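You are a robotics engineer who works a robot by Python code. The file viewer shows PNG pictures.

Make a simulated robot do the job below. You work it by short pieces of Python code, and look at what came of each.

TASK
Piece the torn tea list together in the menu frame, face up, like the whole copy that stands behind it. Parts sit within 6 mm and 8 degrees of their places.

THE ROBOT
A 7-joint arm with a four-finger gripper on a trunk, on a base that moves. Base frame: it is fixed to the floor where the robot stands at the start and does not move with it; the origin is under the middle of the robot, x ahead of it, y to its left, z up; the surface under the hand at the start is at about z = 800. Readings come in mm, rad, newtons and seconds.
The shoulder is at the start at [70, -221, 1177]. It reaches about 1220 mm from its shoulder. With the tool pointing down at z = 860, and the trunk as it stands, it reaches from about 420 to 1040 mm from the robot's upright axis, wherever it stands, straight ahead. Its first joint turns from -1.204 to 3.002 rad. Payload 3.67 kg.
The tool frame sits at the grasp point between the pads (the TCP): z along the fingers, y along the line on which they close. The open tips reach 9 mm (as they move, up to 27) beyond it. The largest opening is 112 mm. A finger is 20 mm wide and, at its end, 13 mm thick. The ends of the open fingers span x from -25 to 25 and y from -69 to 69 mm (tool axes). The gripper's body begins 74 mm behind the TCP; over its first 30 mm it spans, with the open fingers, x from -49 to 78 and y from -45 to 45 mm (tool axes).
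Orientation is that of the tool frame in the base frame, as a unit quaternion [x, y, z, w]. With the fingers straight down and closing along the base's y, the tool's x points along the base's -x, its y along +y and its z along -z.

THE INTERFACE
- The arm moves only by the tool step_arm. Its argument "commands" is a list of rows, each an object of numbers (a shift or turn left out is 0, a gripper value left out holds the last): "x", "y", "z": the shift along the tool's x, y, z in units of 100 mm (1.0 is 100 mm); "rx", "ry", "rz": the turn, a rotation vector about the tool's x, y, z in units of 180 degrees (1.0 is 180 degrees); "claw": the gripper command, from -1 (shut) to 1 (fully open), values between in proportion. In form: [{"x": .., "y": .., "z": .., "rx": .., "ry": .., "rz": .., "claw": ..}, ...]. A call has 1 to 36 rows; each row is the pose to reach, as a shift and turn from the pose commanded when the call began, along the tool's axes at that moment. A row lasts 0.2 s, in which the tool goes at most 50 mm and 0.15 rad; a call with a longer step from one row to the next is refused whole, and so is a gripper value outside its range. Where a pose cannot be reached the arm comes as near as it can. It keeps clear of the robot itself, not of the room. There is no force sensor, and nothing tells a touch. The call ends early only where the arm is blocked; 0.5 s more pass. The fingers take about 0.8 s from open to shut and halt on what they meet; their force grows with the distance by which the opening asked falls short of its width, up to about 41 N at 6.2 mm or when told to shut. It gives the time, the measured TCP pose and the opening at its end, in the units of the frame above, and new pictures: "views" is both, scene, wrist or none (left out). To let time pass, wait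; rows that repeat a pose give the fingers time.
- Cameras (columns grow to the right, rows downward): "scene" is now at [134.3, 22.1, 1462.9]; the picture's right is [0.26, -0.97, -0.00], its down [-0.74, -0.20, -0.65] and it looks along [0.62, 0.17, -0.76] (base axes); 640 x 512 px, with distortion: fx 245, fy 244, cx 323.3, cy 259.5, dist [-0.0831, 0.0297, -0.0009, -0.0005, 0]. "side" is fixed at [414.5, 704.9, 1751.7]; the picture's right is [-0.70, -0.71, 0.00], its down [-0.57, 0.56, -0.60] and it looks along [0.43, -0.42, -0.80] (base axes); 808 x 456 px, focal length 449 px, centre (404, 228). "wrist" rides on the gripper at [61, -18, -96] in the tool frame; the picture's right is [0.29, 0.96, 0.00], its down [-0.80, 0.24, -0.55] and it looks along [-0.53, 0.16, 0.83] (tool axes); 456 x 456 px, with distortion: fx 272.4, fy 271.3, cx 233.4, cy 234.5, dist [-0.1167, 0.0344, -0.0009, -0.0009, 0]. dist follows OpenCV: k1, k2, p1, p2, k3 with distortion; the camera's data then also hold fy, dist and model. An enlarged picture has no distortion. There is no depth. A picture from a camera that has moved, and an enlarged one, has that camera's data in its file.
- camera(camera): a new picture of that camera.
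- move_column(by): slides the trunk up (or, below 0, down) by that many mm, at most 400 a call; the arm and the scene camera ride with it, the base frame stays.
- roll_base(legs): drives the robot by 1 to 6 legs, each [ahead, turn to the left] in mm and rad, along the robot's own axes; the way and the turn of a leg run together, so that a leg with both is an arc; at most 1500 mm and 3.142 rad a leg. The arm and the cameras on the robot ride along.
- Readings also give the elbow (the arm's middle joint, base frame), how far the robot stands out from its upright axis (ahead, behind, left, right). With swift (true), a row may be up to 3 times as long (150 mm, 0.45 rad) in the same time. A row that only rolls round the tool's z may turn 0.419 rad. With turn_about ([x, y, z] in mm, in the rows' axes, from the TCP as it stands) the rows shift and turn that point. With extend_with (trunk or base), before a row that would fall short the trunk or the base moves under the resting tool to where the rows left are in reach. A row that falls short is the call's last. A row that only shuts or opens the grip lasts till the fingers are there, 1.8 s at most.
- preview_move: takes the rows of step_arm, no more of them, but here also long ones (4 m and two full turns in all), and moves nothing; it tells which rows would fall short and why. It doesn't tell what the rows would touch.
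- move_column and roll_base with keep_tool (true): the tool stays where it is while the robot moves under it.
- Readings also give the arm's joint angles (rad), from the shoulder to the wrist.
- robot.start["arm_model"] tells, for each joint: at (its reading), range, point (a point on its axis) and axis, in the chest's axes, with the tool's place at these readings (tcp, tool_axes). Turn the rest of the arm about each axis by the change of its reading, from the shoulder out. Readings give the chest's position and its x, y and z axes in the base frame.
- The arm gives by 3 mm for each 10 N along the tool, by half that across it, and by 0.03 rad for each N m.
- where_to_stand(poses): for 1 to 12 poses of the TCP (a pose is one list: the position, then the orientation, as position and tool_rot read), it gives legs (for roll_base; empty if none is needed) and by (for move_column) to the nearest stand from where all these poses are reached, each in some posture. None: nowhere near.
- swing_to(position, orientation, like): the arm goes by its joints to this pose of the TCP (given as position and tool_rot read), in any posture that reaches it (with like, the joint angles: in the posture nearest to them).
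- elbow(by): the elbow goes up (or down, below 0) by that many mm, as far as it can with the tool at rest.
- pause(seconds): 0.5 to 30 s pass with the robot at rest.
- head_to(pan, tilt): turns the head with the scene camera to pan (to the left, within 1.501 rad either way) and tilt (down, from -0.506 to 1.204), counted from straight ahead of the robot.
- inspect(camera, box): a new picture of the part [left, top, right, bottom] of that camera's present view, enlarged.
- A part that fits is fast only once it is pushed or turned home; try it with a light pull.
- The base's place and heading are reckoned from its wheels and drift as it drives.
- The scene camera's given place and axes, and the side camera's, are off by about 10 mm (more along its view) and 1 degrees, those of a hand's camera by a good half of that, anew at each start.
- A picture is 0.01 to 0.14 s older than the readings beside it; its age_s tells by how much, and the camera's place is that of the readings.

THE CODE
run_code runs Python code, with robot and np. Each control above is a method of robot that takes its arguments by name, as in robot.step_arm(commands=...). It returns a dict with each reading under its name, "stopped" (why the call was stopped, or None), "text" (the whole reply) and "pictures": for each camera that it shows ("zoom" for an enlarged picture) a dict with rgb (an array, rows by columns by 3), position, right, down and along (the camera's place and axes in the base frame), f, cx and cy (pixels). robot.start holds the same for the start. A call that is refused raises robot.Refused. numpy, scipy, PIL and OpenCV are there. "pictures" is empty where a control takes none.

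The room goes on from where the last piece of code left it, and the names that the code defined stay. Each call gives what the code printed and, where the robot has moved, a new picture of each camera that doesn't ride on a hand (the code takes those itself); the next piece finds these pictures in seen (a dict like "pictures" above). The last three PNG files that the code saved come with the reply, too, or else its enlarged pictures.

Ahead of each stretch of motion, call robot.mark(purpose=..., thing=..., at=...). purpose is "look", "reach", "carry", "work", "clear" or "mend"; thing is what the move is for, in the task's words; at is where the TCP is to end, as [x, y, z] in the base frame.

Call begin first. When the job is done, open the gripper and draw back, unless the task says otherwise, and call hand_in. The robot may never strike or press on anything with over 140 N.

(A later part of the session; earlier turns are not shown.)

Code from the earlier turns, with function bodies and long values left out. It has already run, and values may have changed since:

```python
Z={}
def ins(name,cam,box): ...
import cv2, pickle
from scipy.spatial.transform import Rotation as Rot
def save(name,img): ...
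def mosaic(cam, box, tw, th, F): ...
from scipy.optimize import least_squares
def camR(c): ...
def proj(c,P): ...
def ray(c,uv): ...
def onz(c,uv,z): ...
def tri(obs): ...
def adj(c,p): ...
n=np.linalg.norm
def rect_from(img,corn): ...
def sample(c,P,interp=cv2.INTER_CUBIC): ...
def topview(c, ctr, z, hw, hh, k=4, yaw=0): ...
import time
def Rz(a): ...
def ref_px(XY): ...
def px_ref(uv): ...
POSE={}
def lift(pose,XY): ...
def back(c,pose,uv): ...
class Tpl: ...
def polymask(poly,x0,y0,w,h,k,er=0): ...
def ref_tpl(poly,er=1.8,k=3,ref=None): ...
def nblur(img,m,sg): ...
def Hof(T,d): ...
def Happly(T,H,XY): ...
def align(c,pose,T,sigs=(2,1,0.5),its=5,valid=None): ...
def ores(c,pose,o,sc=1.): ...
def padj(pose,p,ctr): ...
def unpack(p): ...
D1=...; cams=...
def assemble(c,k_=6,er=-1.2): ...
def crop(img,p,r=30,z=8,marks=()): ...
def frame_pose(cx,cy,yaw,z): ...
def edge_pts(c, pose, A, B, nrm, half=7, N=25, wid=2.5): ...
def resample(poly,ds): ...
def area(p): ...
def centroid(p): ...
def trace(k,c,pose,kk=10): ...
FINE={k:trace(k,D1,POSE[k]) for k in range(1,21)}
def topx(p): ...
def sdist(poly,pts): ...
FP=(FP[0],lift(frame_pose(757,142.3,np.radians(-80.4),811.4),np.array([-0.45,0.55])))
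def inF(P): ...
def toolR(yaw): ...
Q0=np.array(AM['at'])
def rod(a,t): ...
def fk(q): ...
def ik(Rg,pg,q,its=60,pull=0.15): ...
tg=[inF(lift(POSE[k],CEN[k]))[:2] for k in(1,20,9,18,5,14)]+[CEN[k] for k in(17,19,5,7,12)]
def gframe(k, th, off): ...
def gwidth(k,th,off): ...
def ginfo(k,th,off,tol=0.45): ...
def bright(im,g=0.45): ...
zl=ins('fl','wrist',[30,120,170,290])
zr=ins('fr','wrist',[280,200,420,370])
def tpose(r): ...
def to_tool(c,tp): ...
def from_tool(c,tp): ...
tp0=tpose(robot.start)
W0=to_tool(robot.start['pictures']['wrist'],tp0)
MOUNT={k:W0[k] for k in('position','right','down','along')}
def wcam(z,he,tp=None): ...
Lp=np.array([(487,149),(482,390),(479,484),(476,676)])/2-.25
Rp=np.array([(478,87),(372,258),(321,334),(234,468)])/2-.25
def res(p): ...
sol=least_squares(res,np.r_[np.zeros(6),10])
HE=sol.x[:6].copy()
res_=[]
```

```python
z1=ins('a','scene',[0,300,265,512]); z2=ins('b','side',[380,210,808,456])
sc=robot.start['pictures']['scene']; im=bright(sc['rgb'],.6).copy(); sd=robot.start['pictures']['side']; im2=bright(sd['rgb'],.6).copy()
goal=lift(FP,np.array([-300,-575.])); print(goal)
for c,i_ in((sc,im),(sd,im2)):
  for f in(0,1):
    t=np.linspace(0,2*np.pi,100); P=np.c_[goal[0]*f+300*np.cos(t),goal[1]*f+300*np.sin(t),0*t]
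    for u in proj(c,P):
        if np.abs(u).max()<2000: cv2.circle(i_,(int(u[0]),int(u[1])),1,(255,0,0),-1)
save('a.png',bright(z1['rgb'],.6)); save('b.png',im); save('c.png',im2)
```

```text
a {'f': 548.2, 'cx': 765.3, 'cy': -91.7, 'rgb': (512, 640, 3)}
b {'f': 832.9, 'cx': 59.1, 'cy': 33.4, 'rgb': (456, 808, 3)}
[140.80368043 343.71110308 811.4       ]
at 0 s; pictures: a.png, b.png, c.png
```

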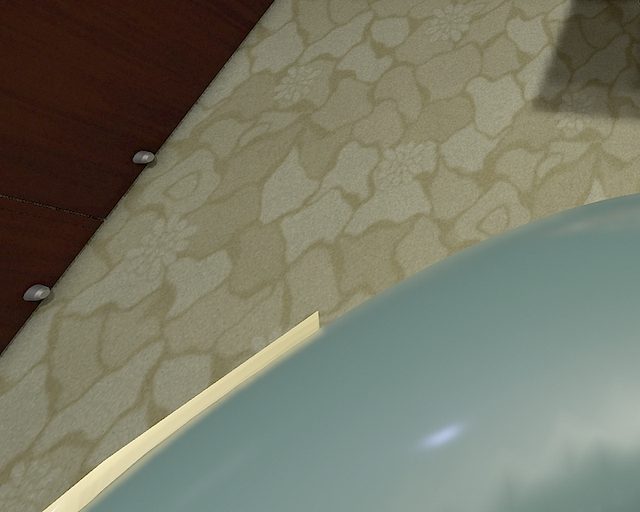

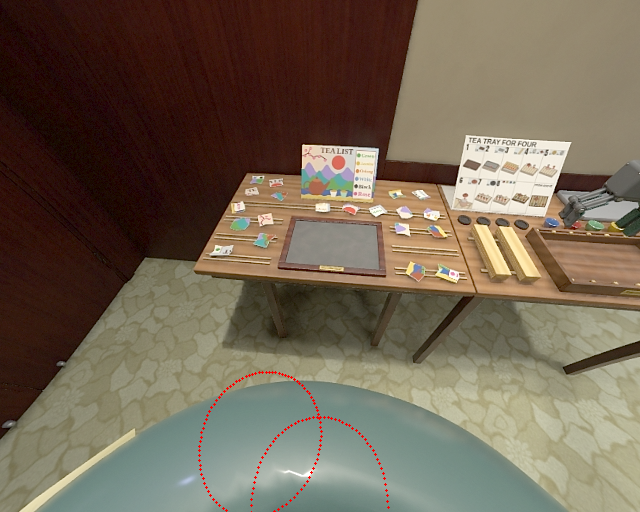

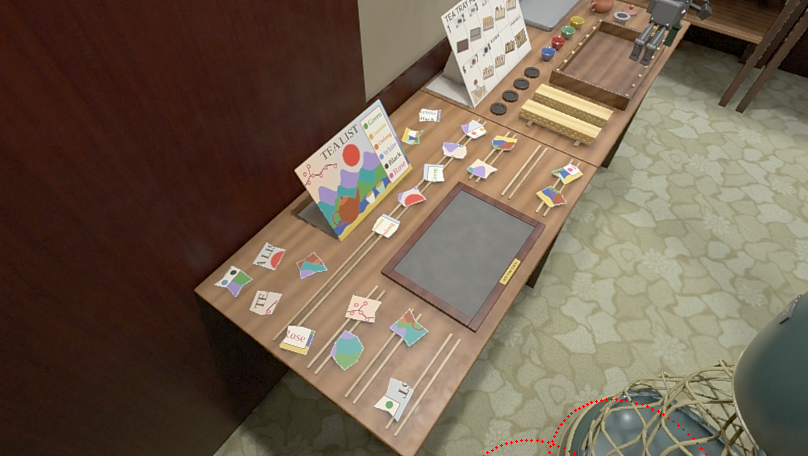

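```python
d=goal[:2]-np.array([-1.4,2.5])*0; a1=np.arctan2(d[1],d[0]); hd=np.radians(9.5+22)
sh=np.array([725.7,-497.3]); endp=goal[:2]+Rz(hd)[:2,:2]@sh
robot.mark(purpose='reach',thing='torn tea list pieces',at=[float(endp[0]),float(endp[1]),1268.])
r=robot.move_column(by=170); print(r['text'])
r=robot.roll_base(legs=[[0,float(a1)],[float(n(d)),0],[0,float(hd-a1)]]); print(r['text'])
RD=r
```

```text
time: 2.7
position: [726.4, -497.1, 1266.2]
tool_rot: [0.001, 1.0, 0.001, 0.001]
width: 111.9
joint angles: [2.564, 0.131, -0.421, 1.67, 0.159, -0.897, -0.522]
elbow: [376.6, -304.5, 1756.8]
trunk travel left (down, up): [-795.0, 45.0]
robot x, y, heading: [-1.4, 2.5, 0.002]
stands out: [795.0, 280.0, 300.0, 577.0]
chest position: [-0.1, -0.2, 1347.4]
chest axes: [[1.0, 0.0, -0.0004], [0.0, 1.0, 0.0006], [0.0004, -0.0006, 1.0]]
head pan, tilt: [0.264, 0.867]
time: 9.9
position: [1020.8, 299.3, 1267.5]
tool_rot: [-0.275, 0.962, 0.0, 0.0]
width: 111.9
joint angles: [2.566, 0.133, -0.419, 1.672, 0.157, -0.897, -0.522]
elbow: [626.2, 279.6, 1759.0]
trunk travel left (down, up): [-796.0, 44.0]
robot x, y, heading: [140.4, 342.0, 0.559]
stands out: [795.0, 280.0, 300.0, 575.0]
chest position: [143.2, 339.1, 1346.3]
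chest axes: [[0.8494, 0.5277, -0.0005], [-0.5277, 0.8494, -0.0002], [0.0003, 0.0005, 1.0]]
head pan, tilt: [0.264, 0.867]
at 10 s; pictures: scene, side
```

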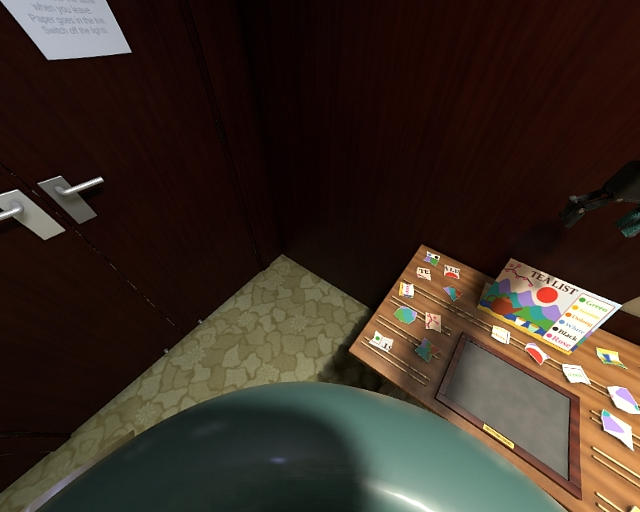

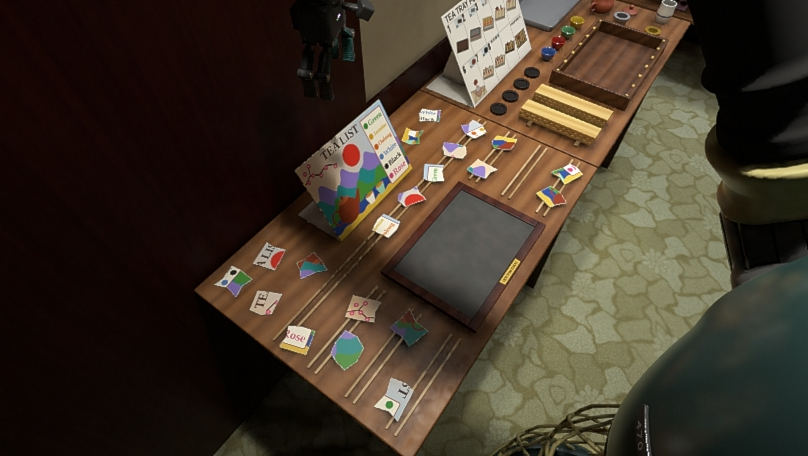

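```python
robot.mark(purpose='look',thing='menu frame',at=[1020.8,299.3,1267.5])
r=robot.head_to(pan=-0.75,tilt=0.867); RD=r; print(r['text'])
w=robot.camera(camera='wrist')['pictures']['wrist']
W1=to_tool(w,tpose(r)); print(W1['position'],camR(W1))
save('w.png',cv2.resize(w['rgb'],None,fx=2,fy=2,interpolation=cv2.INTER_CUBIC))
def piece_tpl(k,c,pose,kk=4,er=0.35):
    poly=FINE[k]; x0,y0=np.floor(poly[:,0].min())-2,np.ceil(poly[:,1].max())+2; w=int((poly[:,0].max()+2-x0)*kk); h=int((y0-poly[:,1].min()+2)*kk)
    m=polymask(poly,x0,y0,w,h,kk,er); j,i=np.meshgrid(np.arange(w),np.arange(h)); XY=np.dstack([x0+(j+.5)/kk,y0-(i+.5)/kk])
    return Tpl(sample(c,lift(pose,XY)),m,x0,y0,kk)
TP={k:piece_tpl(k,D1,POSE[k],3) for k in FINE}
POSE0=dict(POSE)
```

```text
time: 11.6
position: [1021.0, 299.2, 1267.5]
tool_rot: [-0.275, 0.962, 0.0, 0.0]
width: 111.9
joint angles: [2.566, 0.133, -0.421, 1.672, 0.157, -0.897, -0.52]
elbow: [626.2, 279.6, 1759.0]
trunk travel left (down, up): [-796.0, 44.0]
robot x, y, heading: [140.4, 342.0, 0.559]
stands out: [794.0, 280.0, 300.0, 576.0]
chest position: [142.7, 339.0, 1347.9]
chest axes: [[0.8488, 0.5287, -0.0001], [-0.5287, 0.8488, 0.0004], [0.0003, -0.0003, 1.0]]
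head pan, tilt: [-0.752, 0.867]
[ 60.00526957 -19.18352481 -97.        ] [[ 0.28915934  0.9572808  -0.00058282]
 [-0.79749758  0.24055785 -0.55328974]
 [-0.52951344  0.1604537   0.83298867]]
at 12 s; pictures: scene, side, w.png
```

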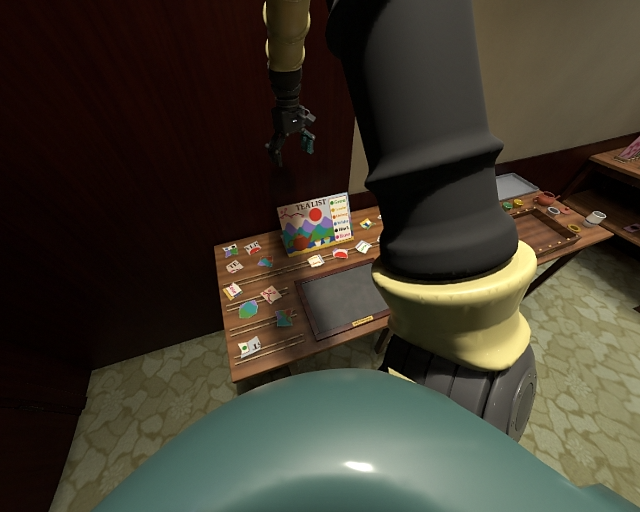

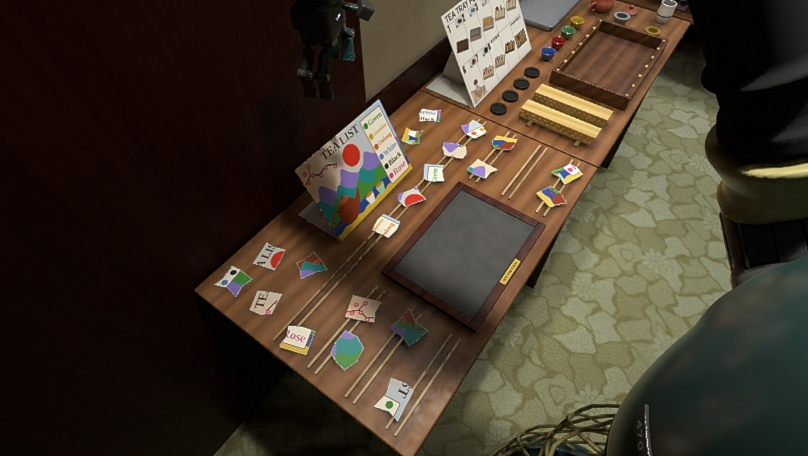

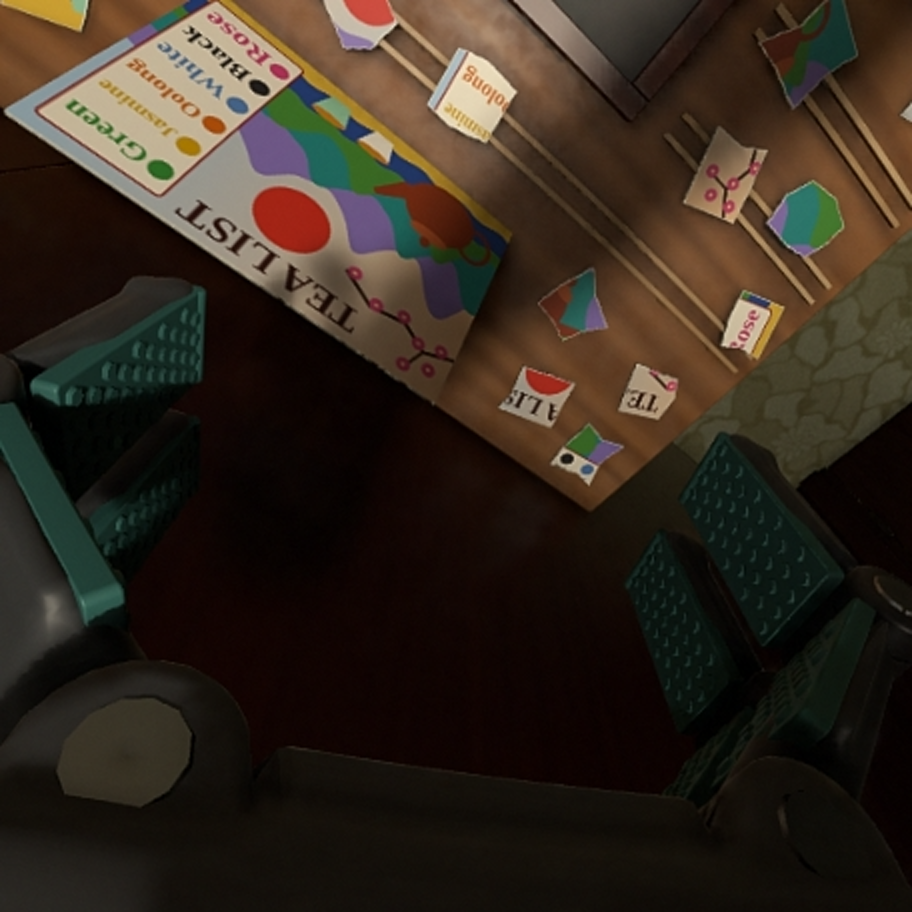

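```python
WRAW={k:v for k,v in robot.start['pictures']['wrist'].items() if k!='rgb'}
def mul(A,B): return (A[0]@B[0],A[0]@B[1]+A[1])
def inv(A): return (A[0].T,-A[0].T@A[1])
def tadj(T,p): return (Rot.from_rotvec(p[3:6]).as_matrix()@T[0],T[1]+p[:3])
def tdiff(A,B): return np.r_[A[1]-B[1],Rot.from_matrix(A[0]@B[0].T).as_rotvec()]
LNK=57.; ZMAX=27.
def tipz(w):
    s0=np.sqrt(LNK**2-(LNK-(ZMAX-9))**2); sy=s0-(112-w)/2; return ZMAX-LNK+np.sqrt(LNK**2-sy**2)
def box(x0,x1,y0,y1,z0,z1): return np.array([[x,y,z] for x in(x0,x1) for y in(y0,y1) for z in(z0,z1)],float)
def hand_parts(w,wrist,mg=1.5):
    zt=tipz(w); h=w/2; P=[]
    for sg in(-1,1):
        for x0,x1 in((5,25),(-25,-5)):
            P.append(box(x0-mg,x1+mg,h-mg,h+15+mg,zt-45,zt+mg*.5)*[1,sg,1])
            P.append(np.vstack([box(x0-mg,x1+mg,h-2-mg,h+24+mg,zt-66,zt-42),box(x0,x1,8,38,-88,-74)])*[1,sg,1] if not wrist else box(x0-mg,x1+mg,h-2-mg,h+24+mg,zt-66,zt-42)*[1,sg,1])
    if not wrist: P+=[box(-50,36,-46,46,-160,-70),box(40,85,-45,5,-125,-78),box(-48,48,-48,48,-330,-150)]
    return P
BODYRAY=ray(wcam(WRAW,HE),np.array([(0,300),(70,320),(125,345),(140,365),(340,388),(390,370),(455,370),(455,455),(0,455)],float))
def okmask(c,tp,w,wrist,extra=(),mg=1.5):
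    m=np.ones(c['rgb'].shape[:2],np.uint8)
    polys=[P@tp[0].T+tp[1] for P in hand_parts(w,wrist,mg)]+list(extra)
    for P in polys:
        if ((P-c['position'])@c['along']).min()<3: continue
        u=np.clip(proj(c,P),-2e4,2e4); cv2.fillConvexPoly(m,cv2.convexHull(u.astype(np.int32)),0)
    if wrist: cv2.fillPoly(m,[np.clip(proj(c,c['position']+100*BODYRAY@tp[0].T),-2e4,2e4).astype(np.int32)],0)
    return m
def zoom_on(cam,craw,P,size,pad,minw):
    if ((P-craw['position'])@craw['along']).min()<20: return None
    dd=(P-craw['position'])@camR(craw).T
    if (n(dd[:,:2],axis=1)/dd[:,2]).max()>1.6: return None
    u=proj(craw,P); lo=np.maximum(u.min(0)-pad,0); hi=np.minimum(u.max(0)+pad,size)
    if (hi-lo).min()<pad+6: return None
    c=(lo+hi)/2; hw=np.maximum((hi-lo)/2,np.array(minw)/2); lo=np.maximum(c-hw,0); hi=np.minimum(c+hw,size)
    return robot.inspect(camera=cam,box=[int(lo[0]),int(lo[1]),int(hi[0]),int(hi[1])])['pictures']['zoom']
def wshot(P,tp,pad=10):
    z=zoom_on('wrist',wcam(WRAW,HE,tp),P,(456,456),pad,(76,76)); return z
def sshot(P):
    craw=dict(D1); craw.update(f=449.4,cx=404.,cy=228.); z=zoom_on('side',craw,P,(808,456),6,(134,76))
    z=dict(z); z.update({k:D1[k] for k in('position','right','down','along')}); return z
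def coarse(c,pose,T,rng=14,angs=(0,)):
    # shift (and turn) of the piece in its plane by template search
    kk=1.; h,w=T.mask.shape; t=cv2.resize(T.img,None,fx=kk/T.k,fy=kk/T.k,interpolation=cv2.INTER_AREA); m=(cv2.resize(T.mask*255,None,fx=kk/T.k,fy=kk/T.k,interpolation=cv2.INTER_AREA)>200).astype(np.uint8)
    j,i=np.meshgrid(np.arange(2*(t.shape[1]+2*rng)),np.arange(2*(t.shape[0]+2*rng))); XY=np.dstack([T.x0-rng+(j+.5)/2,T.y0+rng-(i+.5)/2]); best=(-9,pose)
    for an in angs:
        ps=padj(pose,np.r_[0,0,0,pose[0][:,2]*np.radians(an)],T.c)
        I=cv2.resize(sample(c,lift(ps,XY),cv2.INTER_LINEAR),None,fx=.5,fy=.5,interpolation=cv2.INTER_AREA).astype(np.float32)
        r=np.nan_to_num(cv2.matchTemplate(I,t,cv2.TM_CCOEFF_NORMED,mask=m),nan=-1,posinf=-1,neginf=-1); _,mx,_,loc=cv2.minMaxLoc(r)
        if mx>best[0]: best=(mx,(ps[0],ps[1]+ps[0]@np.array([loc[0]-rng,rng-loc[1],0])))
    return best
def wobs(k,tp,pose,w,extra=(),pad=10,rng=0,angs=(0,),z=None,sigs=(1.5,0.5),T=None):
    T=T or TP[k]
    if z is None: z=wshot(lift(pose,FINE[k] if k in FINE else T.ctrl),tp,pad)
    if z is None: return None
    c=wcam(z,HE,tp); c['ok']=okmask(c,tp,w,True,extra)
    if rng: mx,pose=coarse(c,pose,T,rng,angs)
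    o=align(c,pose,T,sigs=sigs)
    if o is None: return None
    o['z']=z; o['k']=k; return o
def locate(tp,obs,sp=5,sr=0.01,poses=None,he=None):
    poses=poses or POSE; he=HE if he is None else he
    def res(p):
        t=tadj(tp,p); return np.concatenate([p/np.r_[np.ones(3)*sp,np.ones(3)*sr]]+[ores(wcam(o['z'],he,t),poses[o['k']],o) for o in obs])
    so=least_squares(res,np.zeros(6),loss='soft_l1',f_scale=2,x_scale=[1,1,1,.005,.005,.005])
    return tadj(tp,so.x),so
LOG=[]
CMD=tpose(RD); CMD=(Rz(np.arctan2(-CMD[0][1,0],-CMD[0][0,0]))@np.diag([-1,1,-1.]),CMD[1])
obs=[wobs(k,CMD,POSE[k],112,pad=16,rng=20) for k in(1,2,3,4,5,6,7,8,10)]
for o in obs: print(o['k'],round(o['fit'],3),o['frac'].round(2))
obs=[o for o in obs if o['fit']>.8]
CUR,so=locate(CMD,obs,20,.03); print(so.x.round(4),so.cost,len(so.fun))
obs=[wobs(o['k'],CUR,POSE[o['k']],112,z=o['z']) for o in obs]
CUR,so=locate(CUR,obs,20,.03); print(tdiff(CUR,CMD).round(4),so.cost,len(so.fun))
LOG.append(dict(cmd=CMD,rd=tpose(RD),obs=obs,poses=dict(POSE),cur=CUR))
```

```text
1 0.998 1.0
2 0.997 1.0
3 0.996 1.0
4 0.982 1.0
5 0.994 1.0
6 0.999 1.0
7 0.981 1.0
8 0.987 0.99
10 0.978 1.0
[-2.8278 -4.1012  1.2603  0.0004 -0.004  -0.0056] 36.98820373343359 78
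[-2.8414 -4.1047  1.2605  0.0004 -0.004  -0.0056] 36.29615318320695 78
at 12 s; pictures: 063_zoom.png, 064_zoom.png, 065_zoom.png
```

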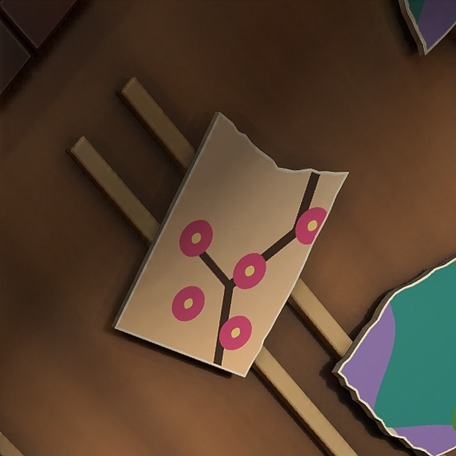

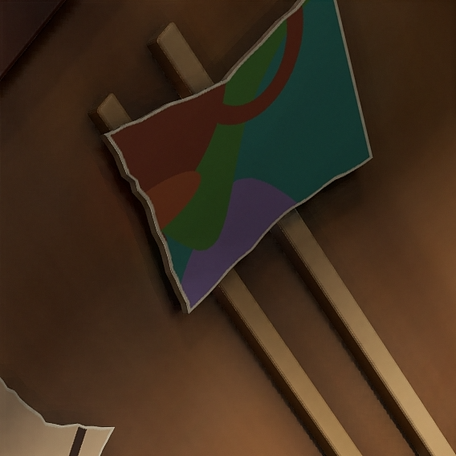

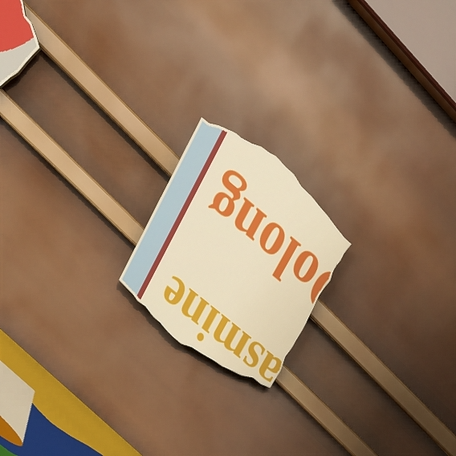

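```python
ORDER=[7,15,8,17,3,13,4,16,2,11,6,19,9,14,1,18,12,10,20,5]
def best_grip(k,th0,offs,span=4):
    L=[]
    for off in offs:
        ths=np.radians(np.arange(th0-span,th0+span+.01,0.25)); w=np.array([gwidth(k,t,off) for t in ths]); g=ginfo(k,ths[w.argmin()],off); L.append(g)
    return L
for k,th,offs in[(8,85,(4,8,10,12,-4,-8,-12)),(8,2,(-12,-8,0,8,12)),(4,80,(-8,-4,0)),(2,0,(0,4)),(10,0,(0,4)),(12,90,(0,4)),(15,0,(0,4)),(7,0,(0,)),(19,89,(0,-4)),(16,90,(-4,0,4)),(3,1,(-4,0,4))]:
    for g in best_grip(k,th,offs): print(k,'th %.1f off %d w %.1f stab %.0f cover %.0f'%(np.degrees(g['th']),g['off'],g['w'],g['stab'],g['cover']),np.round(g['A']),np.round(g['B']))
```

```text
8 th 86.5 off 4 w 62.8 stab 4 cover 21 [21. 23.] [-25.  25.]
8 th 85.0 off 8 w 63.5 stab 9 cover 17 [16. 18.] [-25.  25.]
8 th 84.5 off 10 w 63.6 stab 11 cover 15 [13. 16.] [-25.  25.]
8 th 83.8 off 12 w 63.5 stab 14 cover 13 [11. 13.] [-25.  25.]
8 th 89.0 off -4 w 60.7 stab -45 cover 21 [23. 25.] [-25. -21.]
8 th 89.0 off -8 w 60.5 stab -47 cover 17 [24. 25.] [-25. -23.]
8 th 89.0 off -12 w 59.1 stab -43 cover 13 [24. 25.] [-21. -19.]
8 th 4.0 off -12 w 65.4 stab 6 cover 13 [-19.  25.] [19. 25.]
8 th 3.7 off -8 w 65.8 stab 6 cover 17 [-11.  25.] [18. 25.]
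8 th 2.2 off 0 w 67.5 stab 6 cover -14 [19. 25.] [14. 25.]
8 th 6.0 off 8 w 68.3 stab -4 cover -21 [22. 25.] [13. 18.]
8 th 6.0 off 12 w 68.8 stab -7 cover -21 [21. 24.] [ 9. 14.]
4 th 79.5 off -8 w 63.3 stab 19 cover 17 [-25.  25.] [-8. -6.]
4 th 81.0 off -4 w 63.6 stab 14 cover 21 [-25.  25.] [-13. -11.]
4 th 82.2 off 0 w 62.9 stab 9 cover 25 [-25.  25.] [-18. -16.]
2 th -2.8 off 0 w 66.5 stab 8 cover 25 [-25.  25.] [-25. -17.]
2 th -1.8 off 4 w 65.6 stab 4 cover 21 [-25.  23.] [-25. -21.]
10 th 0.0 off 0 w 60.6 stab 10 cover 25 [-25.  25.] [-24. -15.]
10 th 0.0 off 4 w 60.6 stab 6 cover 21 [-25.  21.] [-25. -19.]
12 th 90.0 off 0 w 57.9 stab 3 cover 25 [-25.  25.] [-25. -21.]
12 th 91.5 off 4 w 57.0 stab 15 cover 21 [-25. -10.] [-25.  25.]
15 th -4.0 off 0 w 65.5 stab 7 cover 20 [-25.  20.] [-24. -18.]
15 th -2.8 off 4 w 64.1 stab 8 cover 21 [-25.  17.] [-25. -17.]
7 th -0.8 off 0 w 69.5 stab 40 cover 25 [-25.  25.] [-25.  15.]
19 th 92.5 off 0 w 56.2 stab 11 cover 25 [-25.  25.] [14. 24.]
19 th 91.2 off -4 w 55.3 stab 20 cover 21 [-25.  25.] [ 5. 25.]
16 th 90.0 off -4 w 57.1 stab 13 cover 21 [12. 25.] [-25.  25.]
16 th 90.0 off 0 w 57.1 stab 16 cover 25 [ 8. 25.] [-25.  24.]
16 th 90.0 off 4 w 57.1 stab 15 cover 21 [ 5. 21.] [-25.  20.]
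3 th 1.0 off -4 w 60.0 stab 19 cover 15 [-11.  25.] [5. 8.]
3 th 0.8 off 0 w 59.3 stab 18 cover 15 [-15.  23.] [5. 6.]
3 th 0.2 off 4 w 59.5 stab 14 cover 15 [-19.  25.] [-6. -5.]
at 12 s; pictures: none, as the robot has not moved
```

```python
GS={1:(89,0),2:(0,8),3:(1,-2),4:(79.5,-7),5:(0.5,0),6:(104,0),7:(0,3),8:(84.5,10),9:(90,0),10:(0.5,8),11:(7,0),12:(90,8),13:(80.5,0),14:(1,0),15:(-0.5,8),16:(90,1),17:(90,0),18:(177.5,0),19:(89,-7),20:(0,0)}
GRIP={k:best_grip(k,th,(off,),2)[0] for k,(th,off) in GS.items()}
OVL=2.8
def grip_in_piece(k,flip,ovl=OVL):
    g=GRIP[k]; th=g['th']+np.pi*flip
    return (toolR(th-np.pi/2),np.r_[g['c'],tipz(g['w'])-ovl])
def yaw_of(T): return np.arctan2(-T[0][1,0],-T[0][0,0])
def chest(r): return (np.array(r['chest axes']).T,np.array(r['chest position']))
CH=chest(RD); qn=np.array(RD['joint angles'])
def q_for(T,q=None):
    Tc=mul(inv(CH),T); q,e,m=ik(Tc[0],Tc[1],qn if q is None else q,its=40); q[6]=(q[6]+np.pi)%(2*np.pi)-np.pi; return q,e,m
for k in ORDER:
    s_=f'{k:2d} w{GRIP[k]["w"]:.0f} '
    for fl in(0,1):
        A=mul(POSE[k],grip_in_piece(k,fl)); B=mul(FP,grip_in_piece(k,fl)); qa,ea,ma=q_for(A); qb,eb,mb=q_for(B)
        s_+=f'| f{fl} yaw {np.degrees(yaw_of(A)):5.0f} {np.degrees(yaw_of(B)):5.0f} q7 {qa[6]:5.2f} {qb[6]:5.2f} m {ma.min():.2f} {mb.min():.2f} '
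    print(s_)
```

```text
7 w69 | f0 yaw   121  -171 q7 -1.31 -2.10 m 0.49 0.47 | f1 yaw   -59     9 q7  0.58 -0.38 m 0.39 0.47 
15 w62 | f0 yaw    93  -171 q7 -1.67 -2.11 m 0.67 0.34 | f1 yaw   -87     9 q7  0.35 -0.39 m 0.81 0.34 
 8 w64 | f0 yaw   -11   -86 q7 -0.07  0.55 m 0.36 0.26 | f1 yaw   169    94 q7 -1.82 -1.20 m 0.36 0.26 
17 w59 | f0 yaw   165   -81 q7 -2.23  0.58 m 0.47 0.16 | f1 yaw   -15    99 q7 -0.61 -1.24 m 0.36 0.16 
 3 w60 | f0 yaw  -143  -169 q7  2.64 -2.18 m 0.21 0.48 | f1 yaw    37    11 q7 -0.20 -0.46 m 0.37 0.48 
13 w57 | f0 yaw    28   -90 q7 -0.90  0.45 m 0.91 0.36 | f1 yaw  -152    90 q7  2.96 -1.23 m 0.70 0.36 
 4 w63 | f0 yaw    66   -90 q7 -0.81  0.55 m 0.58 0.25 | f1 yaw  -114    90 q7  1.73 -1.21 m 0.32 0.25 
16 w57 | f0 yaw    29   -80 q7 -1.09  0.45 m 0.70 0.16 | f1 yaw  -151   100 q7  2.43 -1.32 m 0.48 0.16 
 2 w64 | f0 yaw  -155  -171 q7 -2.76 -2.22 m 0.83 0.48 | f1 yaw    25     9 q7 -0.20 -0.51 m 0.48 0.48 
11 w69 | f0 yaw   -16  -163 q7 -0.22 -2.27 m 0.84 0.39 | f1 yaw   164    17 q7 -2.26 -0.60 m 0.84 0.39 
 6 w61 | f0 yaw   -69   -66 q7  0.56  0.18 m 0.53 0.28 | f1 yaw   111   114 q7 -1.16 -1.52 m 0.20 0.28 
19 w55 | f0 yaw   120   -81 q7 -2.19  0.37 m 0.90 0.18 | f1 yaw   -60    99 q7  0.42 -1.38 m 0.90 0.18 
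 9 w56 | f0 yaw   106   -80 q7 -1.01  0.31 m 0.28 0.54 | f1 yaw   -74   100 q7  1.04 -1.47 m 0.20 0.54 
14 w70 | f0 yaw    79  -170 q7 -1.66 -2.28 m 0.88 0.43 | f1 yaw  -101    10 q7  0.76 -0.61 m 1.14 0.43 
 1 w61 | f0 yaw    16   -82 q7  0.09  0.28 m 0.38 0.32 | f1 yaw  -164    98 q7 -2.63 -1.45 m 0.67 0.32 
18 w76 | f0 yaw   -14     7 q7 -0.99 -0.61 m 0.33 0.23 | f1 yaw   166  -173 q7  2.61 -2.38 m 0.17 0.23 
12 w56 | f0 yaw   -50   -80 q7  0.10  0.27 m 0.96 0.61 | f1 yaw   130   100 q7 -2.02 -1.56 m 0.83 0.61 
10 w60 | f0 yaw  -165  -170 q7 -2.47 -2.36 m 0.75 0.48 | f1 yaw    15    10 q7 -0.47 -0.67 m 0.75 0.48 
20 w67 | f0 yaw   127  -170 q7 -2.54 -2.36 m 0.48 0.39 | f1 yaw   -53    10 q7  0.36 -0.68 m 0.48 0.39 
 5 w61 | f0 yaw   120  -170 q7 -1.10 -2.48 m 0.29 0.30 | f1 yaw   -60    10 q7  1.10 -0.69 m 0.16 0.30
at 12 s; pictures: none, as the robot has not moved
```

```python
FLIP={7:1,15:1,8:0,17:1,3:1,13:0,4:0,16:0,2:1,11:0,6:0,19:0,9:0,14:1,1:0,18:0,12:0,10:1,20:1,5:1}
def claw(w): return float(np.clip(2*w/112-1,-1,1))
def rows_of(poses,ws):
    rows=[]
    for T,w in zip(poses,ws):
        Dl=mul(inv(CMD),T); rv=Rot.from_matrix(Dl[0]).as_rotvec()/np.pi
        row=dict(x=Dl[1][0]/100,y=Dl[1][1]/100,z=Dl[1][2]/100,rx=rv[0],ry=rv[1],rz=rv[2]); row={k:float(v) for k,v in row.items()}
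        if w is not None: row['claw']=claw(w)
        rows.append(row)
    return rows
def sstep(x): x=np.clip(x,0,1); return x*x*(3-2*x)
def path(A,B,h0=0,h1=0,turn=None,vmax=42,wmax=0.14,r0=0.08,r1=0.92,nmin=2):
    """flowing Bezier path from pose A to pose B; h0, h1: how far it leaves upward and comes in from above"""
    up=np.array([0,0,1.]); d=B[1]-A[1]
    c1=A[1]+(up*h0 if h0 else d/3); c2=B[1]+(up*h1 if h1 else -d/3)
    dy=(yaw_of(B)-yaw_of(A)+np.pi)%(2*np.pi)-np.pi
    if turn is not None and np.sign(dy)!=turn: dy+=turn*2*np.pi
    tl=Rot.from_matrix((Rz(dy)@A[0]).T@B[0]).as_rotvec()
    u=np.linspace(0,1,401)[:,None]; P=(1-u)**3*A[1]+3*u*(1-u)**2*c1+3*u*u*(1-u)*c2+u**3*B[1]
    f=sstep((u[:,0]-r0)/(r1-r0)) if (h0 or h1) else u[:,0]
    cost=np.r_[0,np.cumsum(np.maximum(n(np.diff(P,axis=0),axis=1)/vmax,np.abs(np.diff(f))*np.hypot(dy,n(tl))/wmax))+1e-9]
    Ltot=cost[-1]; ramp=min(2.5,np.sqrt(2.5*Ltot)); N=max(nmin,int(np.ceil(Ltot+ramp)))
    t=np.linspace(0,N,2001); v=np.minimum(1,np.minimum(t,N-t)/min(ramp+1e-3,N/2)); sL=np.cumsum(v); sL=sL/sL[-1]*Ltot
    ui=np.interp(np.interp(np.arange(1,N+1),t,sL),cost,u[:,0]); ui[-1]=1
    out=[]
    for x in ui:
        ff=np.interp(x,u[:,0],f); out.append((Rz(dy*ff)@A[0]@Rot.from_rotvec(tl*ff).as_matrix(),np.array([np.interp(x,u[:,0],P[:,i]) for i in range(3)])))
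    out[-1]=B; return out
def preview(poses):
    t=robot.preview_move(commands=rows_of(poses,[None]*len(poses)))['text']; return t
def run(poses,ws=None,quiet=False):
    global CMD,CUR,RD
    if ws is None or np.isscalar(ws): ws=[ws]*len(poses)
    r=robot.step_arm(commands=rows_of(poses,ws)); RD=r
    CUR=mul(CUR,mul(inv(CMD),poses[-1])); CMD=poses[-1]
    e=tdiff(tpose(r),CMD)
    if not quiet or r['stopped']: print('rows',len(poses),'t',r['time'],'stopped',r['stopped'],'w',r['width'],'read-cmd',e[:3].round(1),e[3:].round(4),'q',r['joint angles'],'chest z',r['chest position'][2])
    if r['stopped']: print(r['text']); raise RuntimeError('stopped')
    return r
GYAW=-0.0056
def to_cmd(T,level=True):
    """commanded pose that puts the tool at T (table frame), from the last fix"""
    R=Rz(-GYAW); p=CMD[1]+R@(T[1]-CUR[1])
    if level: return (toolR(yaw_of(CMD)+yaw_of(T)-yaw_of(CUR)),p)
    return (R@T[0],p)
def raised(T,h): return (T[0],T[1]+[0,0,h])
k=7; GT=mul(POSE[k],grip_in_piece(k,FLIP[k]))
Pth=path(CMD,to_cmd(raised(GT,22)),0,90); print(len(Pth)); print(preview(Pth))
```

```text
17
every row is in reach
at 12 s; pictures: scene, side
```

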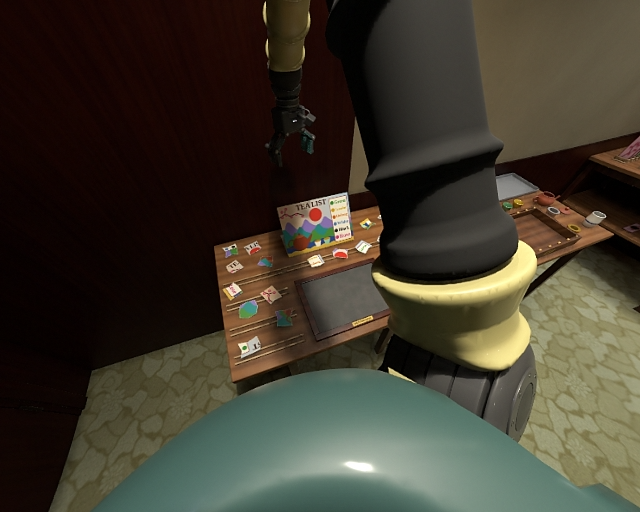

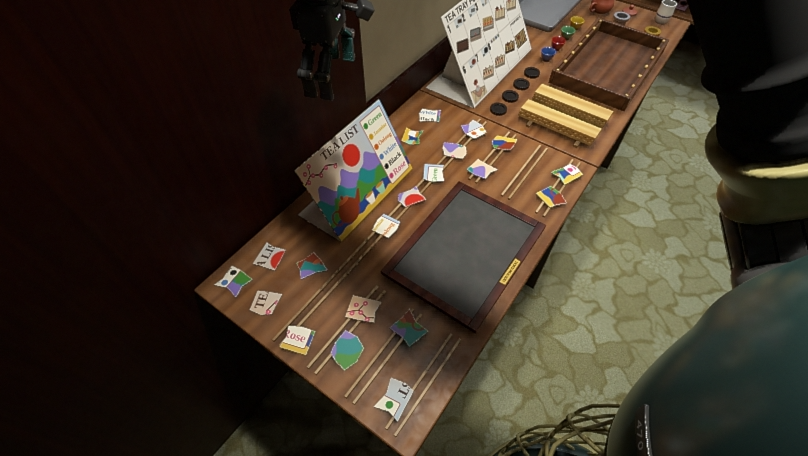

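```python
NAME={1:'piece with blue and black dots',2:'piece "A LIS"',3:'piece "TE"',4:'piece with teapot spout',5:'piece "Rose"',6:'piece with green hill',7:'piece with blossoms',8:'piece with teapot handle top',9:'piece "ST"',10:'piece "Jasmine Oolong"',11:'piece with lower sun',12:'piece "Green"',13:'piece with middle peak',14:'piece with orange dot',15:'piece with left peak',16:'piece with teapot belly',17:'piece with teapot handle bottom',18:'piece with pink dot',19:'piece with cups',20:'piece "White Black"'}
def mark(p,k,T): robot.mark(purpose=p,thing='tea list '+NAME[k] if k in NAME else k,at=[float(v) for v in T[1]])
WOP=80.
mark('reach',k,to_cmd(GT)); run(Pth,[None]*5+[WOP]*(len(Pth)-5))
HELD=None
def look(ks=None,rng=0,extra=(),sp=3,sr=0.006,log=True,maxn=7,verbose=True):
    global CUR
    w=RD['width']; c=wcam(WRAW,HE,CUR); L=[]
    for k in (ks or [k for k in TP if k!=HELD]):
        ctr=lift(POSE[k],TP[k].c); v=ctr-c['position']
        if v@c['along']<0.72*n(v): continue
        u=proj(c,ctr)
        if u.min()<5 or u[0]>450 or u[1]>370: continue
        L.append((n(v),k))
    obs=[]
    for _,k in sorted(L):
        o=wobs(k,CUR,POSE[k],w,extra,rng=rng)
        if o and o['fit']>.85 and o['frac']>.3: obs.append(o)
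        if len(obs)>=maxn: break
    old=CUR; CUR,so=locate(CUR,obs,sp,sr)
    if np.abs(so.x[:3]).max()>0.7:
        obs=[o for o in [wobs(o['k'],CUR,POSE[o['k']],w,extra,z=o['z']) for o in obs] if o]; CUR,so=locate(old,obs,sp,sr)
    sd=np.sqrt(np.diag(np.linalg.inv(so.jac.T@so.jac)))
    if verbose: print('look',[(o['k'],round(float(o['fit']),2),round(float(o['frac']),2),round(float(n(ores(wcam(o['z'],HE,CUR),POSE[o['k']],o))),1)) for o in obs],'\n  corr',so.x[:3].round(2),so.x[3:].round(4),'sd',sd[:3].round(2),'\n  cur-cmd',tdiff(CUR,CMD)[:3].round(2),tdiff(CUR,CMD)[3:].round(4))
    if log: LOG.append(dict(cmd=CMD,rd=tpose(RD),obs=obs,poses=dict(POSE),cur=CUR,w=w))
    return obs
obs=look(rng=6)
w=robot.camera(camera='wrist')['pictures']['wrist']
save('w.png',cv2.resize(w['rgb'],None,fx=2,fy=2,interpolation=cv2.INTER_CUBIC))
def tipshots():
    w=RD['width']; I=(np.eye(3),np.zeros(3)); out=[]
    for sg in(-1,1):
        P=np.array([[x,sg*w/2,tipz(w)] for x in(25,5,-5,-25)]); z=wshot(P,I,8); out.append((z,P))
    return out
TS=tipshots(); ims=[]
for z,P in TS:
    im=cv2.resize(bright(z['rgb']),None,fx=2,fy=2,interpolation=cv2.INTER_CUBIC)
    for u in proj(wcam(z,HE),P): cv2.drawMarker(im,(int(round(2*u[0]+.5)),int(round(2*u[1]+.5))),(255,0,0),cv2.MARKER_CROSS,11,1)
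    ims.append(im); print(z['f'])
save('tips.png',np.hstack(ims))
```

```text
rows 17 t 15.5 stopped None w 80.2 read-cmd [ 1.1 -0.9  0. ] [ 0.      0.     -0.0029] q [2.025, -0.077, -0.145, 1.946, 1.091, -0.182, 0.511] chest z 1349.7
look [] 
  corr [0. 0. 0.] [0. 0. 0.] sd [3. 3. 3.] 
  cur-cmd [-0.34 -2.78  0.5 ] [ 0.0004 -0.004  -0.0056]
1104.3
1302.2
at 15 s; pictures: scene, side, w.png, tips.png
```

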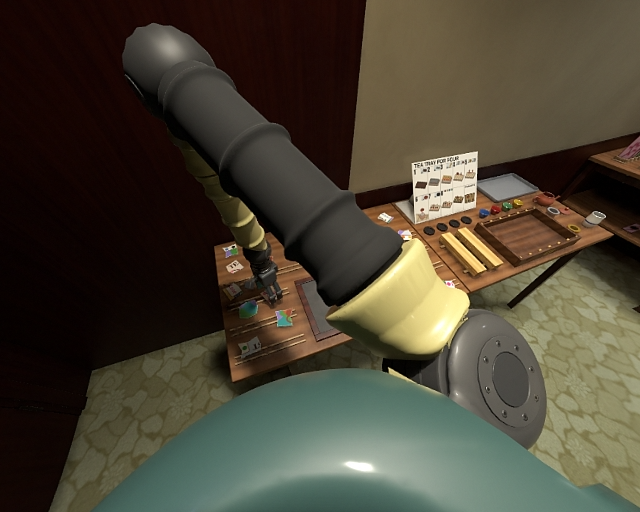

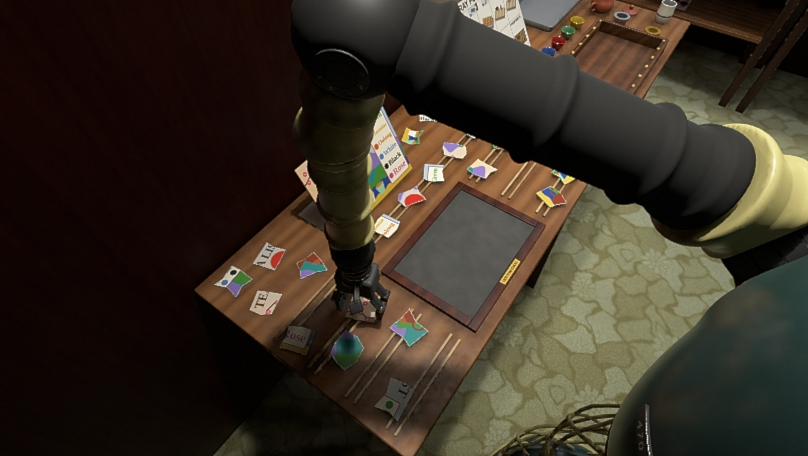

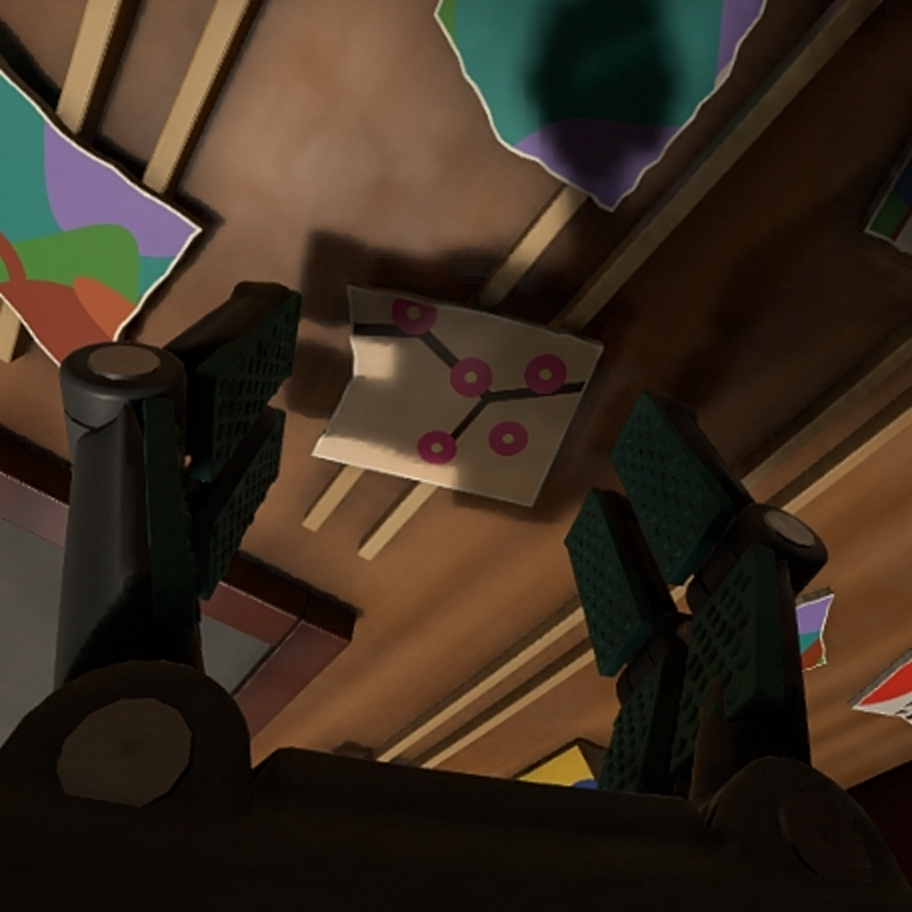

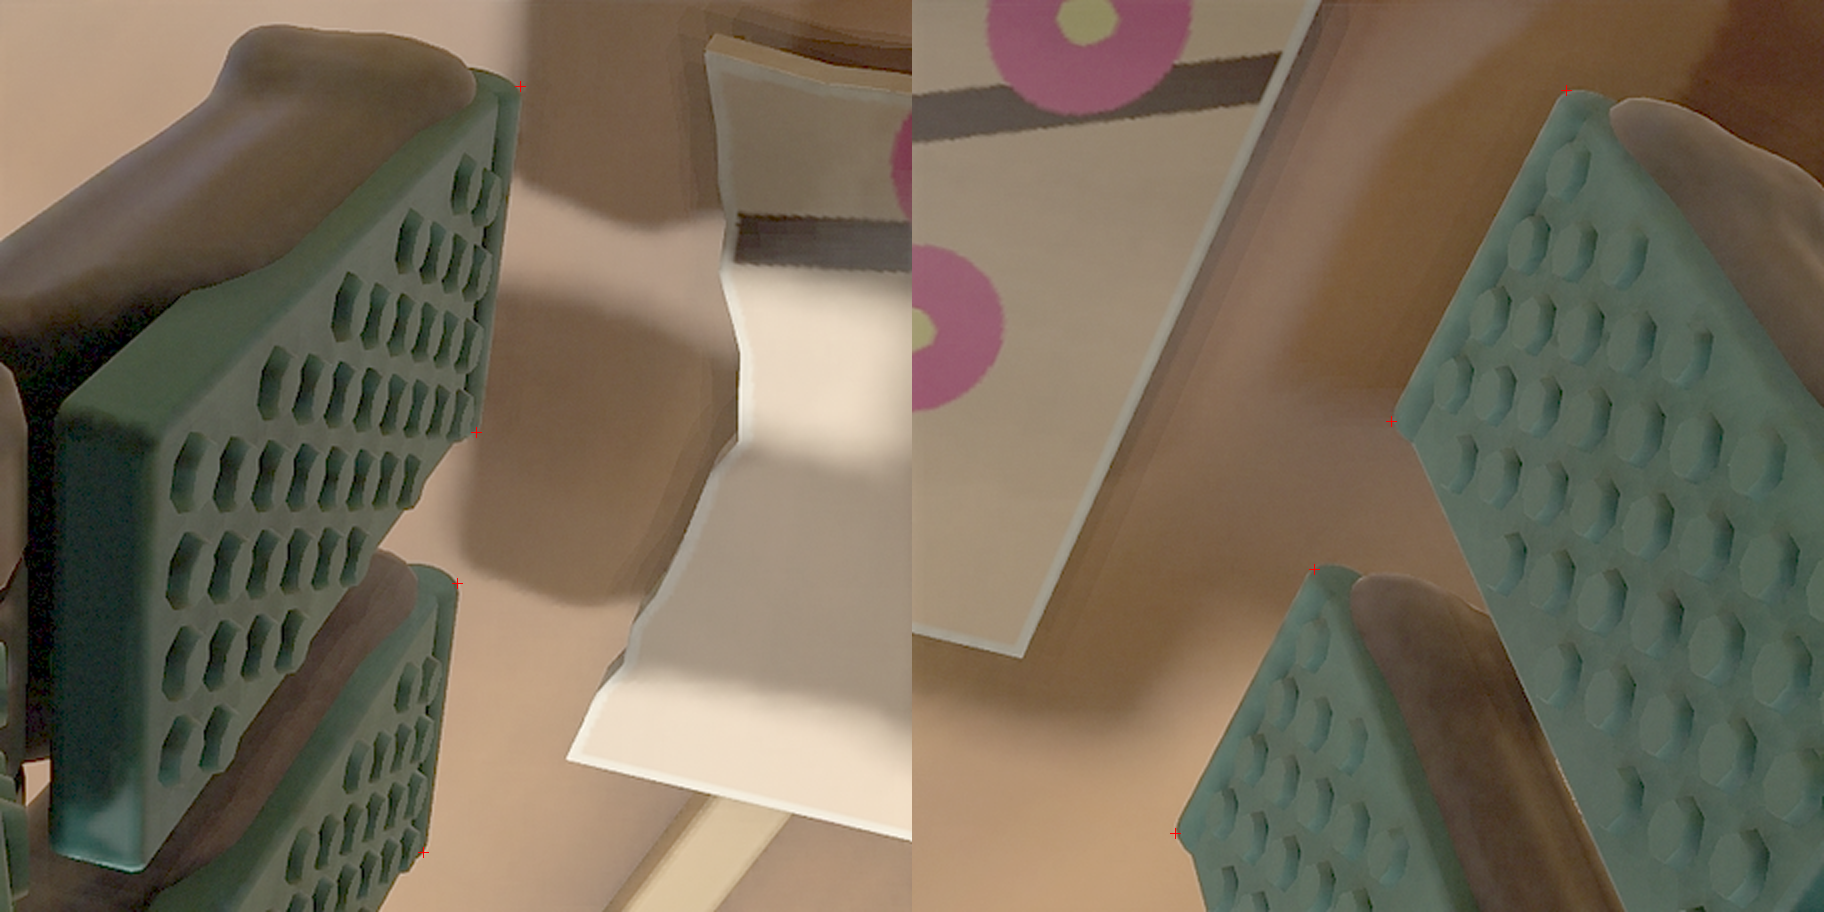

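```python
def feat(img,m,sg,k):
    L=np.log(np.maximum(img,0)+8)*100; Lb=nblur(L,m,sg*k); lum=nblur(L,m,max(1.3,2.5*sg)*k).mean(-1,keepdims=True); return Lb-lum
def align(c,pose,T,sigs=(2,1,0.5),its=5,valid=None):
    d=np.zeros(8); q=T.XY-T.c
    if not hasattr(T,'B'): T.B=np.stack([(Happly(T,Hof(T,np.eye(8)[i]*.1),T.XY)-T.XY)/.1 for i in range(8)],-1).astype(np.float32)
    B=T.B
    Gm=np.zeros((8,3)); Gm[0::2,0]=1; Gm[1::2,1]=1; Gm[0::2,2]=-(T.ctrl-T.c)[:,1]/30; Gm[1::2,2]=(T.ctrl-T.c)[:,0]/30
    Pn=np.eye(8)-Gm@np.linalg.pinv(Gm); hh,ww=c['rgb'].shape[:2]
    # smooth the picture down to the template's grain
    u=proj(c,lift(pose,T.c+np.array([[0,0],[1,0],[0,1.]]))); ppm=np.sqrt(abs(np.linalg.det(u[1:]-u[0])))
    src=c['rgb'].astype(np.float32)
    if ppm>2.5: src=cv2.GaussianBlur(src,(0,0),0.2*ppm)
    for si,sg in enumerate(sigs):
        for it in range(its):
            uv=proj(c,lift(pose,Happly(T,Hof(T,d),T.XY))).astype(np.float32)
            m=(T.mask>0)&(uv[...,0]>2)&(uv[...,1]>2)&(uv[...,0]<ww-3)&(uv[...,1]<hh-3)
            if c.get('ok') is not None: m&=cv2.remap(c['ok'],uv[...,0],uv[...,1],cv2.INTER_NEAREST)>0
            if valid is not None: m&=valid
            if m.sum()<0.15*(T.mask>0).sum(): return None
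            I=feat(cv2.remap(src,uv[...,0],uv[...,1],cv2.INTER_LINEAR),m,sg,T.k); Tb=feat(T.img,m,sg,T.k)
            A=np.c_[Tb[m]/50,np.ones(m.sum()),q[m]/30]; lam=np.diag([1,1,1,0,0,0])*1e-4*m.sum()
            th=np.linalg.solve(A.T@A+lam,A.T@I[m]); r=I[m]-A@th
            sc=max(1.5*np.median(np.abs(r)),1.5); w=1/np.sqrt(1+(np.linalg.norm(r,axis=1)/(5*sc))**2)
            Aw=A*w[:,None]; th=np.linalg.solve(Aw.T@Aw+lam,Aw.T@(I[m]*w[:,None])); r=I[m]-A@th
            Fm=0.5*(I+Tb@(th[:3]/50)); gy,gx=np.gradient(Fm,axis=(0,1)); gx=gx[m]*T.k; gy=-gy[m]*T.k
            Bm=B[m]; J=(gx[:,:,None]*Bm[:,None,0,:]+gy[:,:,None]*Bm[:,None,1,:])*w[:,None,None]
            Jf=J.reshape(len(J),-1); Jf=Jf-Aw@np.linalg.solve(Aw.T@Aw+lam,Aw.T@Jf); J=Jf.reshape(-1,8)
            N=J.T@J; reg=Pn*np.trace(N)/8*(0.2 if si==0 and len(sigs)>1 else 0.001)
            st=-np.linalg.solve(N+reg+1e-6*np.eye(8),J.T@(r*w[:,None]).ravel()+reg@d); d+=np.clip(st,-2*sg-.5,2*sg+.5)
            if np.abs(st).max()<0.02: break
    fit=1-(r**2).sum()/((I[m]-I[m].mean(0))**2).sum()
    Cv=np.linalg.inv(N/((r*w[:,None])**2).mean()/(4*np.pi*(sg*T.k)**2*3)+1e-4*np.eye(8))+np.eye(8)*0.06**2
    return dict(uv=proj(c,lift(pose,T.ctrl+d.reshape(4,2))),XY=T.ctrl,L=np.linalg.cholesky(np.linalg.inv(Cv)).T,fit=fit,d=d,frac=m.sum()/(T.mask>0).sum(),sd=np.sqrt(np.diag(Cv)))
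def coarse(c,pose,T,rng=14,angs=(0,)):
    kk=1.; tf=feat(T.img,T.mask>0,0.8,T.k).astype(np.float32); t=cv2.resize(tf,None,fx=kk/T.k,fy=kk/T.k,interpolation=cv2.INTER_AREA); m=(cv2.resize(T.mask*255,None,fx=kk/T.k,fy=kk/T.k,interpolation=cv2.INTER_AREA)>200).astype(np.uint8); m=cv2.erode(m,np.ones((3,3)))
    j,i=np.meshgrid(np.arange(2*(t.shape[1]+2*rng)),np.arange(2*(t.shape[0]+2*rng))); XY=np.dstack([T.x0-rng+(j+.5)/2,T.y0+rng-(i+.5)/2]); best=(-9,pose)
    for an in angs:
        ps=padj(pose,np.r_[0,0,0,pose[0][:,2]*np.radians(an)],T.c); I=sample(c,lift(ps,XY),cv2.INTER_LINEAR).astype(np.float32)
        I=cv2.resize(feat(I,np.ones(I.shape[:2],bool),0.8,2).astype(np.float32),None,fx=.5,fy=.5,interpolation=cv2.INTER_AREA)
        r=np.nan_to_num(cv2.matchTemplate(I,t,cv2.TM_CCOEFF_NORMED,mask=m),nan=-1,posinf=-1,neginf=-1); _,mx,_,loc=cv2.minMaxLoc(r)
        if mx>best[0]: best=(mx,(ps[0],ps[1]+ps[0]@np.array([loc[0]-rng,rng-loc[1],0])))
    return best
def look(ks=None,rng=0,extra=(),sp=3,sr=0.006,log=True,maxn=6,verbose=True,main=None):
    global CUR
    w=RD['width']; c=wcam(WRAW,HE,CUR); L=[]; c0=dict(c); c0['rgb']=np.zeros((456,456,3),np.uint8); ok=okmask(c0,CUR,w,True,extra)
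    for k in (ks or [k for k in TP if k!=HELD]):
        P=lift(POSE[k],TP[k].XY[::9,::9][TP[k].mask[::9,::9]>0]); v=P-c['position']; g=(v@c['along'])>0.6*n(v,axis=1); u=proj(c,P)
        g&=(u.min(1)>1)&(u.max(1)<454); g[g]=ok[u[g,1].astype(int),u[g,0].astype(int)]>0
        if g.mean()>0.33 and n(v.mean(0))<600: L.append((n(v.mean(0)),k))
    obs=[]; old=CUR; est=CUR
    if main is not None:
        o=wobs(main,CUR,POSE[main],w,extra,rng=rng); est,_=locate(CUR,[o],sp,sr/3)
    for _,k in sorted(L):
        o=wobs(k,est,POSE[k],w,extra,rng=0 if main else rng)
        if o and o['fit']>.75 and o['frac']>.3: obs.append(o)
        elif o and verbose: print('  rejected',k,round(o['fit'],2),round(o['frac'],2))
        if len(obs)>=maxn: break
    CUR,so=locate(old,obs,sp,sr)
    if np.abs(CUR[1]-est[1]).max()>0.7:
        obs=[o for o in [wobs(o['k'],CUR,POSE[o['k']],w,extra,z=o['z']) for o in obs] if o]; CUR,so=locate(old,obs,sp,sr)
    sd=np.sqrt(np.diag(np.linalg.inv(so.jac.T@so.jac)))
    if verbose: print('look',[(o['k'],round(float(o['fit']),2),round(float(o['frac']),2),round(float(n(ores(wcam(o['z'],HE,CUR),POSE[o['k']],o))),1)) for o in obs],'\n  corr',so.x[:3].round(2),so.x[3:].round(4),'sd',sd[:3].round(2),'\n  cur-cmd',tdiff(CUR,CMD)[:3].round(2),tdiff(CUR,CMD)[3:].round(4))
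    if log: LOG.append(dict(cmd=CMD,rd=tpose(RD),obs=obs,poses=dict(POSE),cur=CUR,w=w))
    return obs
LOG.pop()
t0=time.time(); obs=look(rng=6,main=7); print(time.time()-t0)
print('to grip',tdiff(GT,CUR).round(4))
save('x.png',np.zeros((8,8,3)))
```

```text
look [(7, 0.9, 1.0, 2.2), (8, 1.0, 0.58, 1.7)] 
  corr [-1.84 -0.07  0.66] [-0.0083  0.0042 -0.0036] sd [0.1  0.07 0.11] 
  cur-cmd [-2.18 -2.85  1.16] [-0.0079  0.0002 -0.0091]
4.91487455368042
to grip [  0.1677  -0.1053 -21.898    0.0093  -0.0014   0.0036]
at 15 s; pictures: x.png
```

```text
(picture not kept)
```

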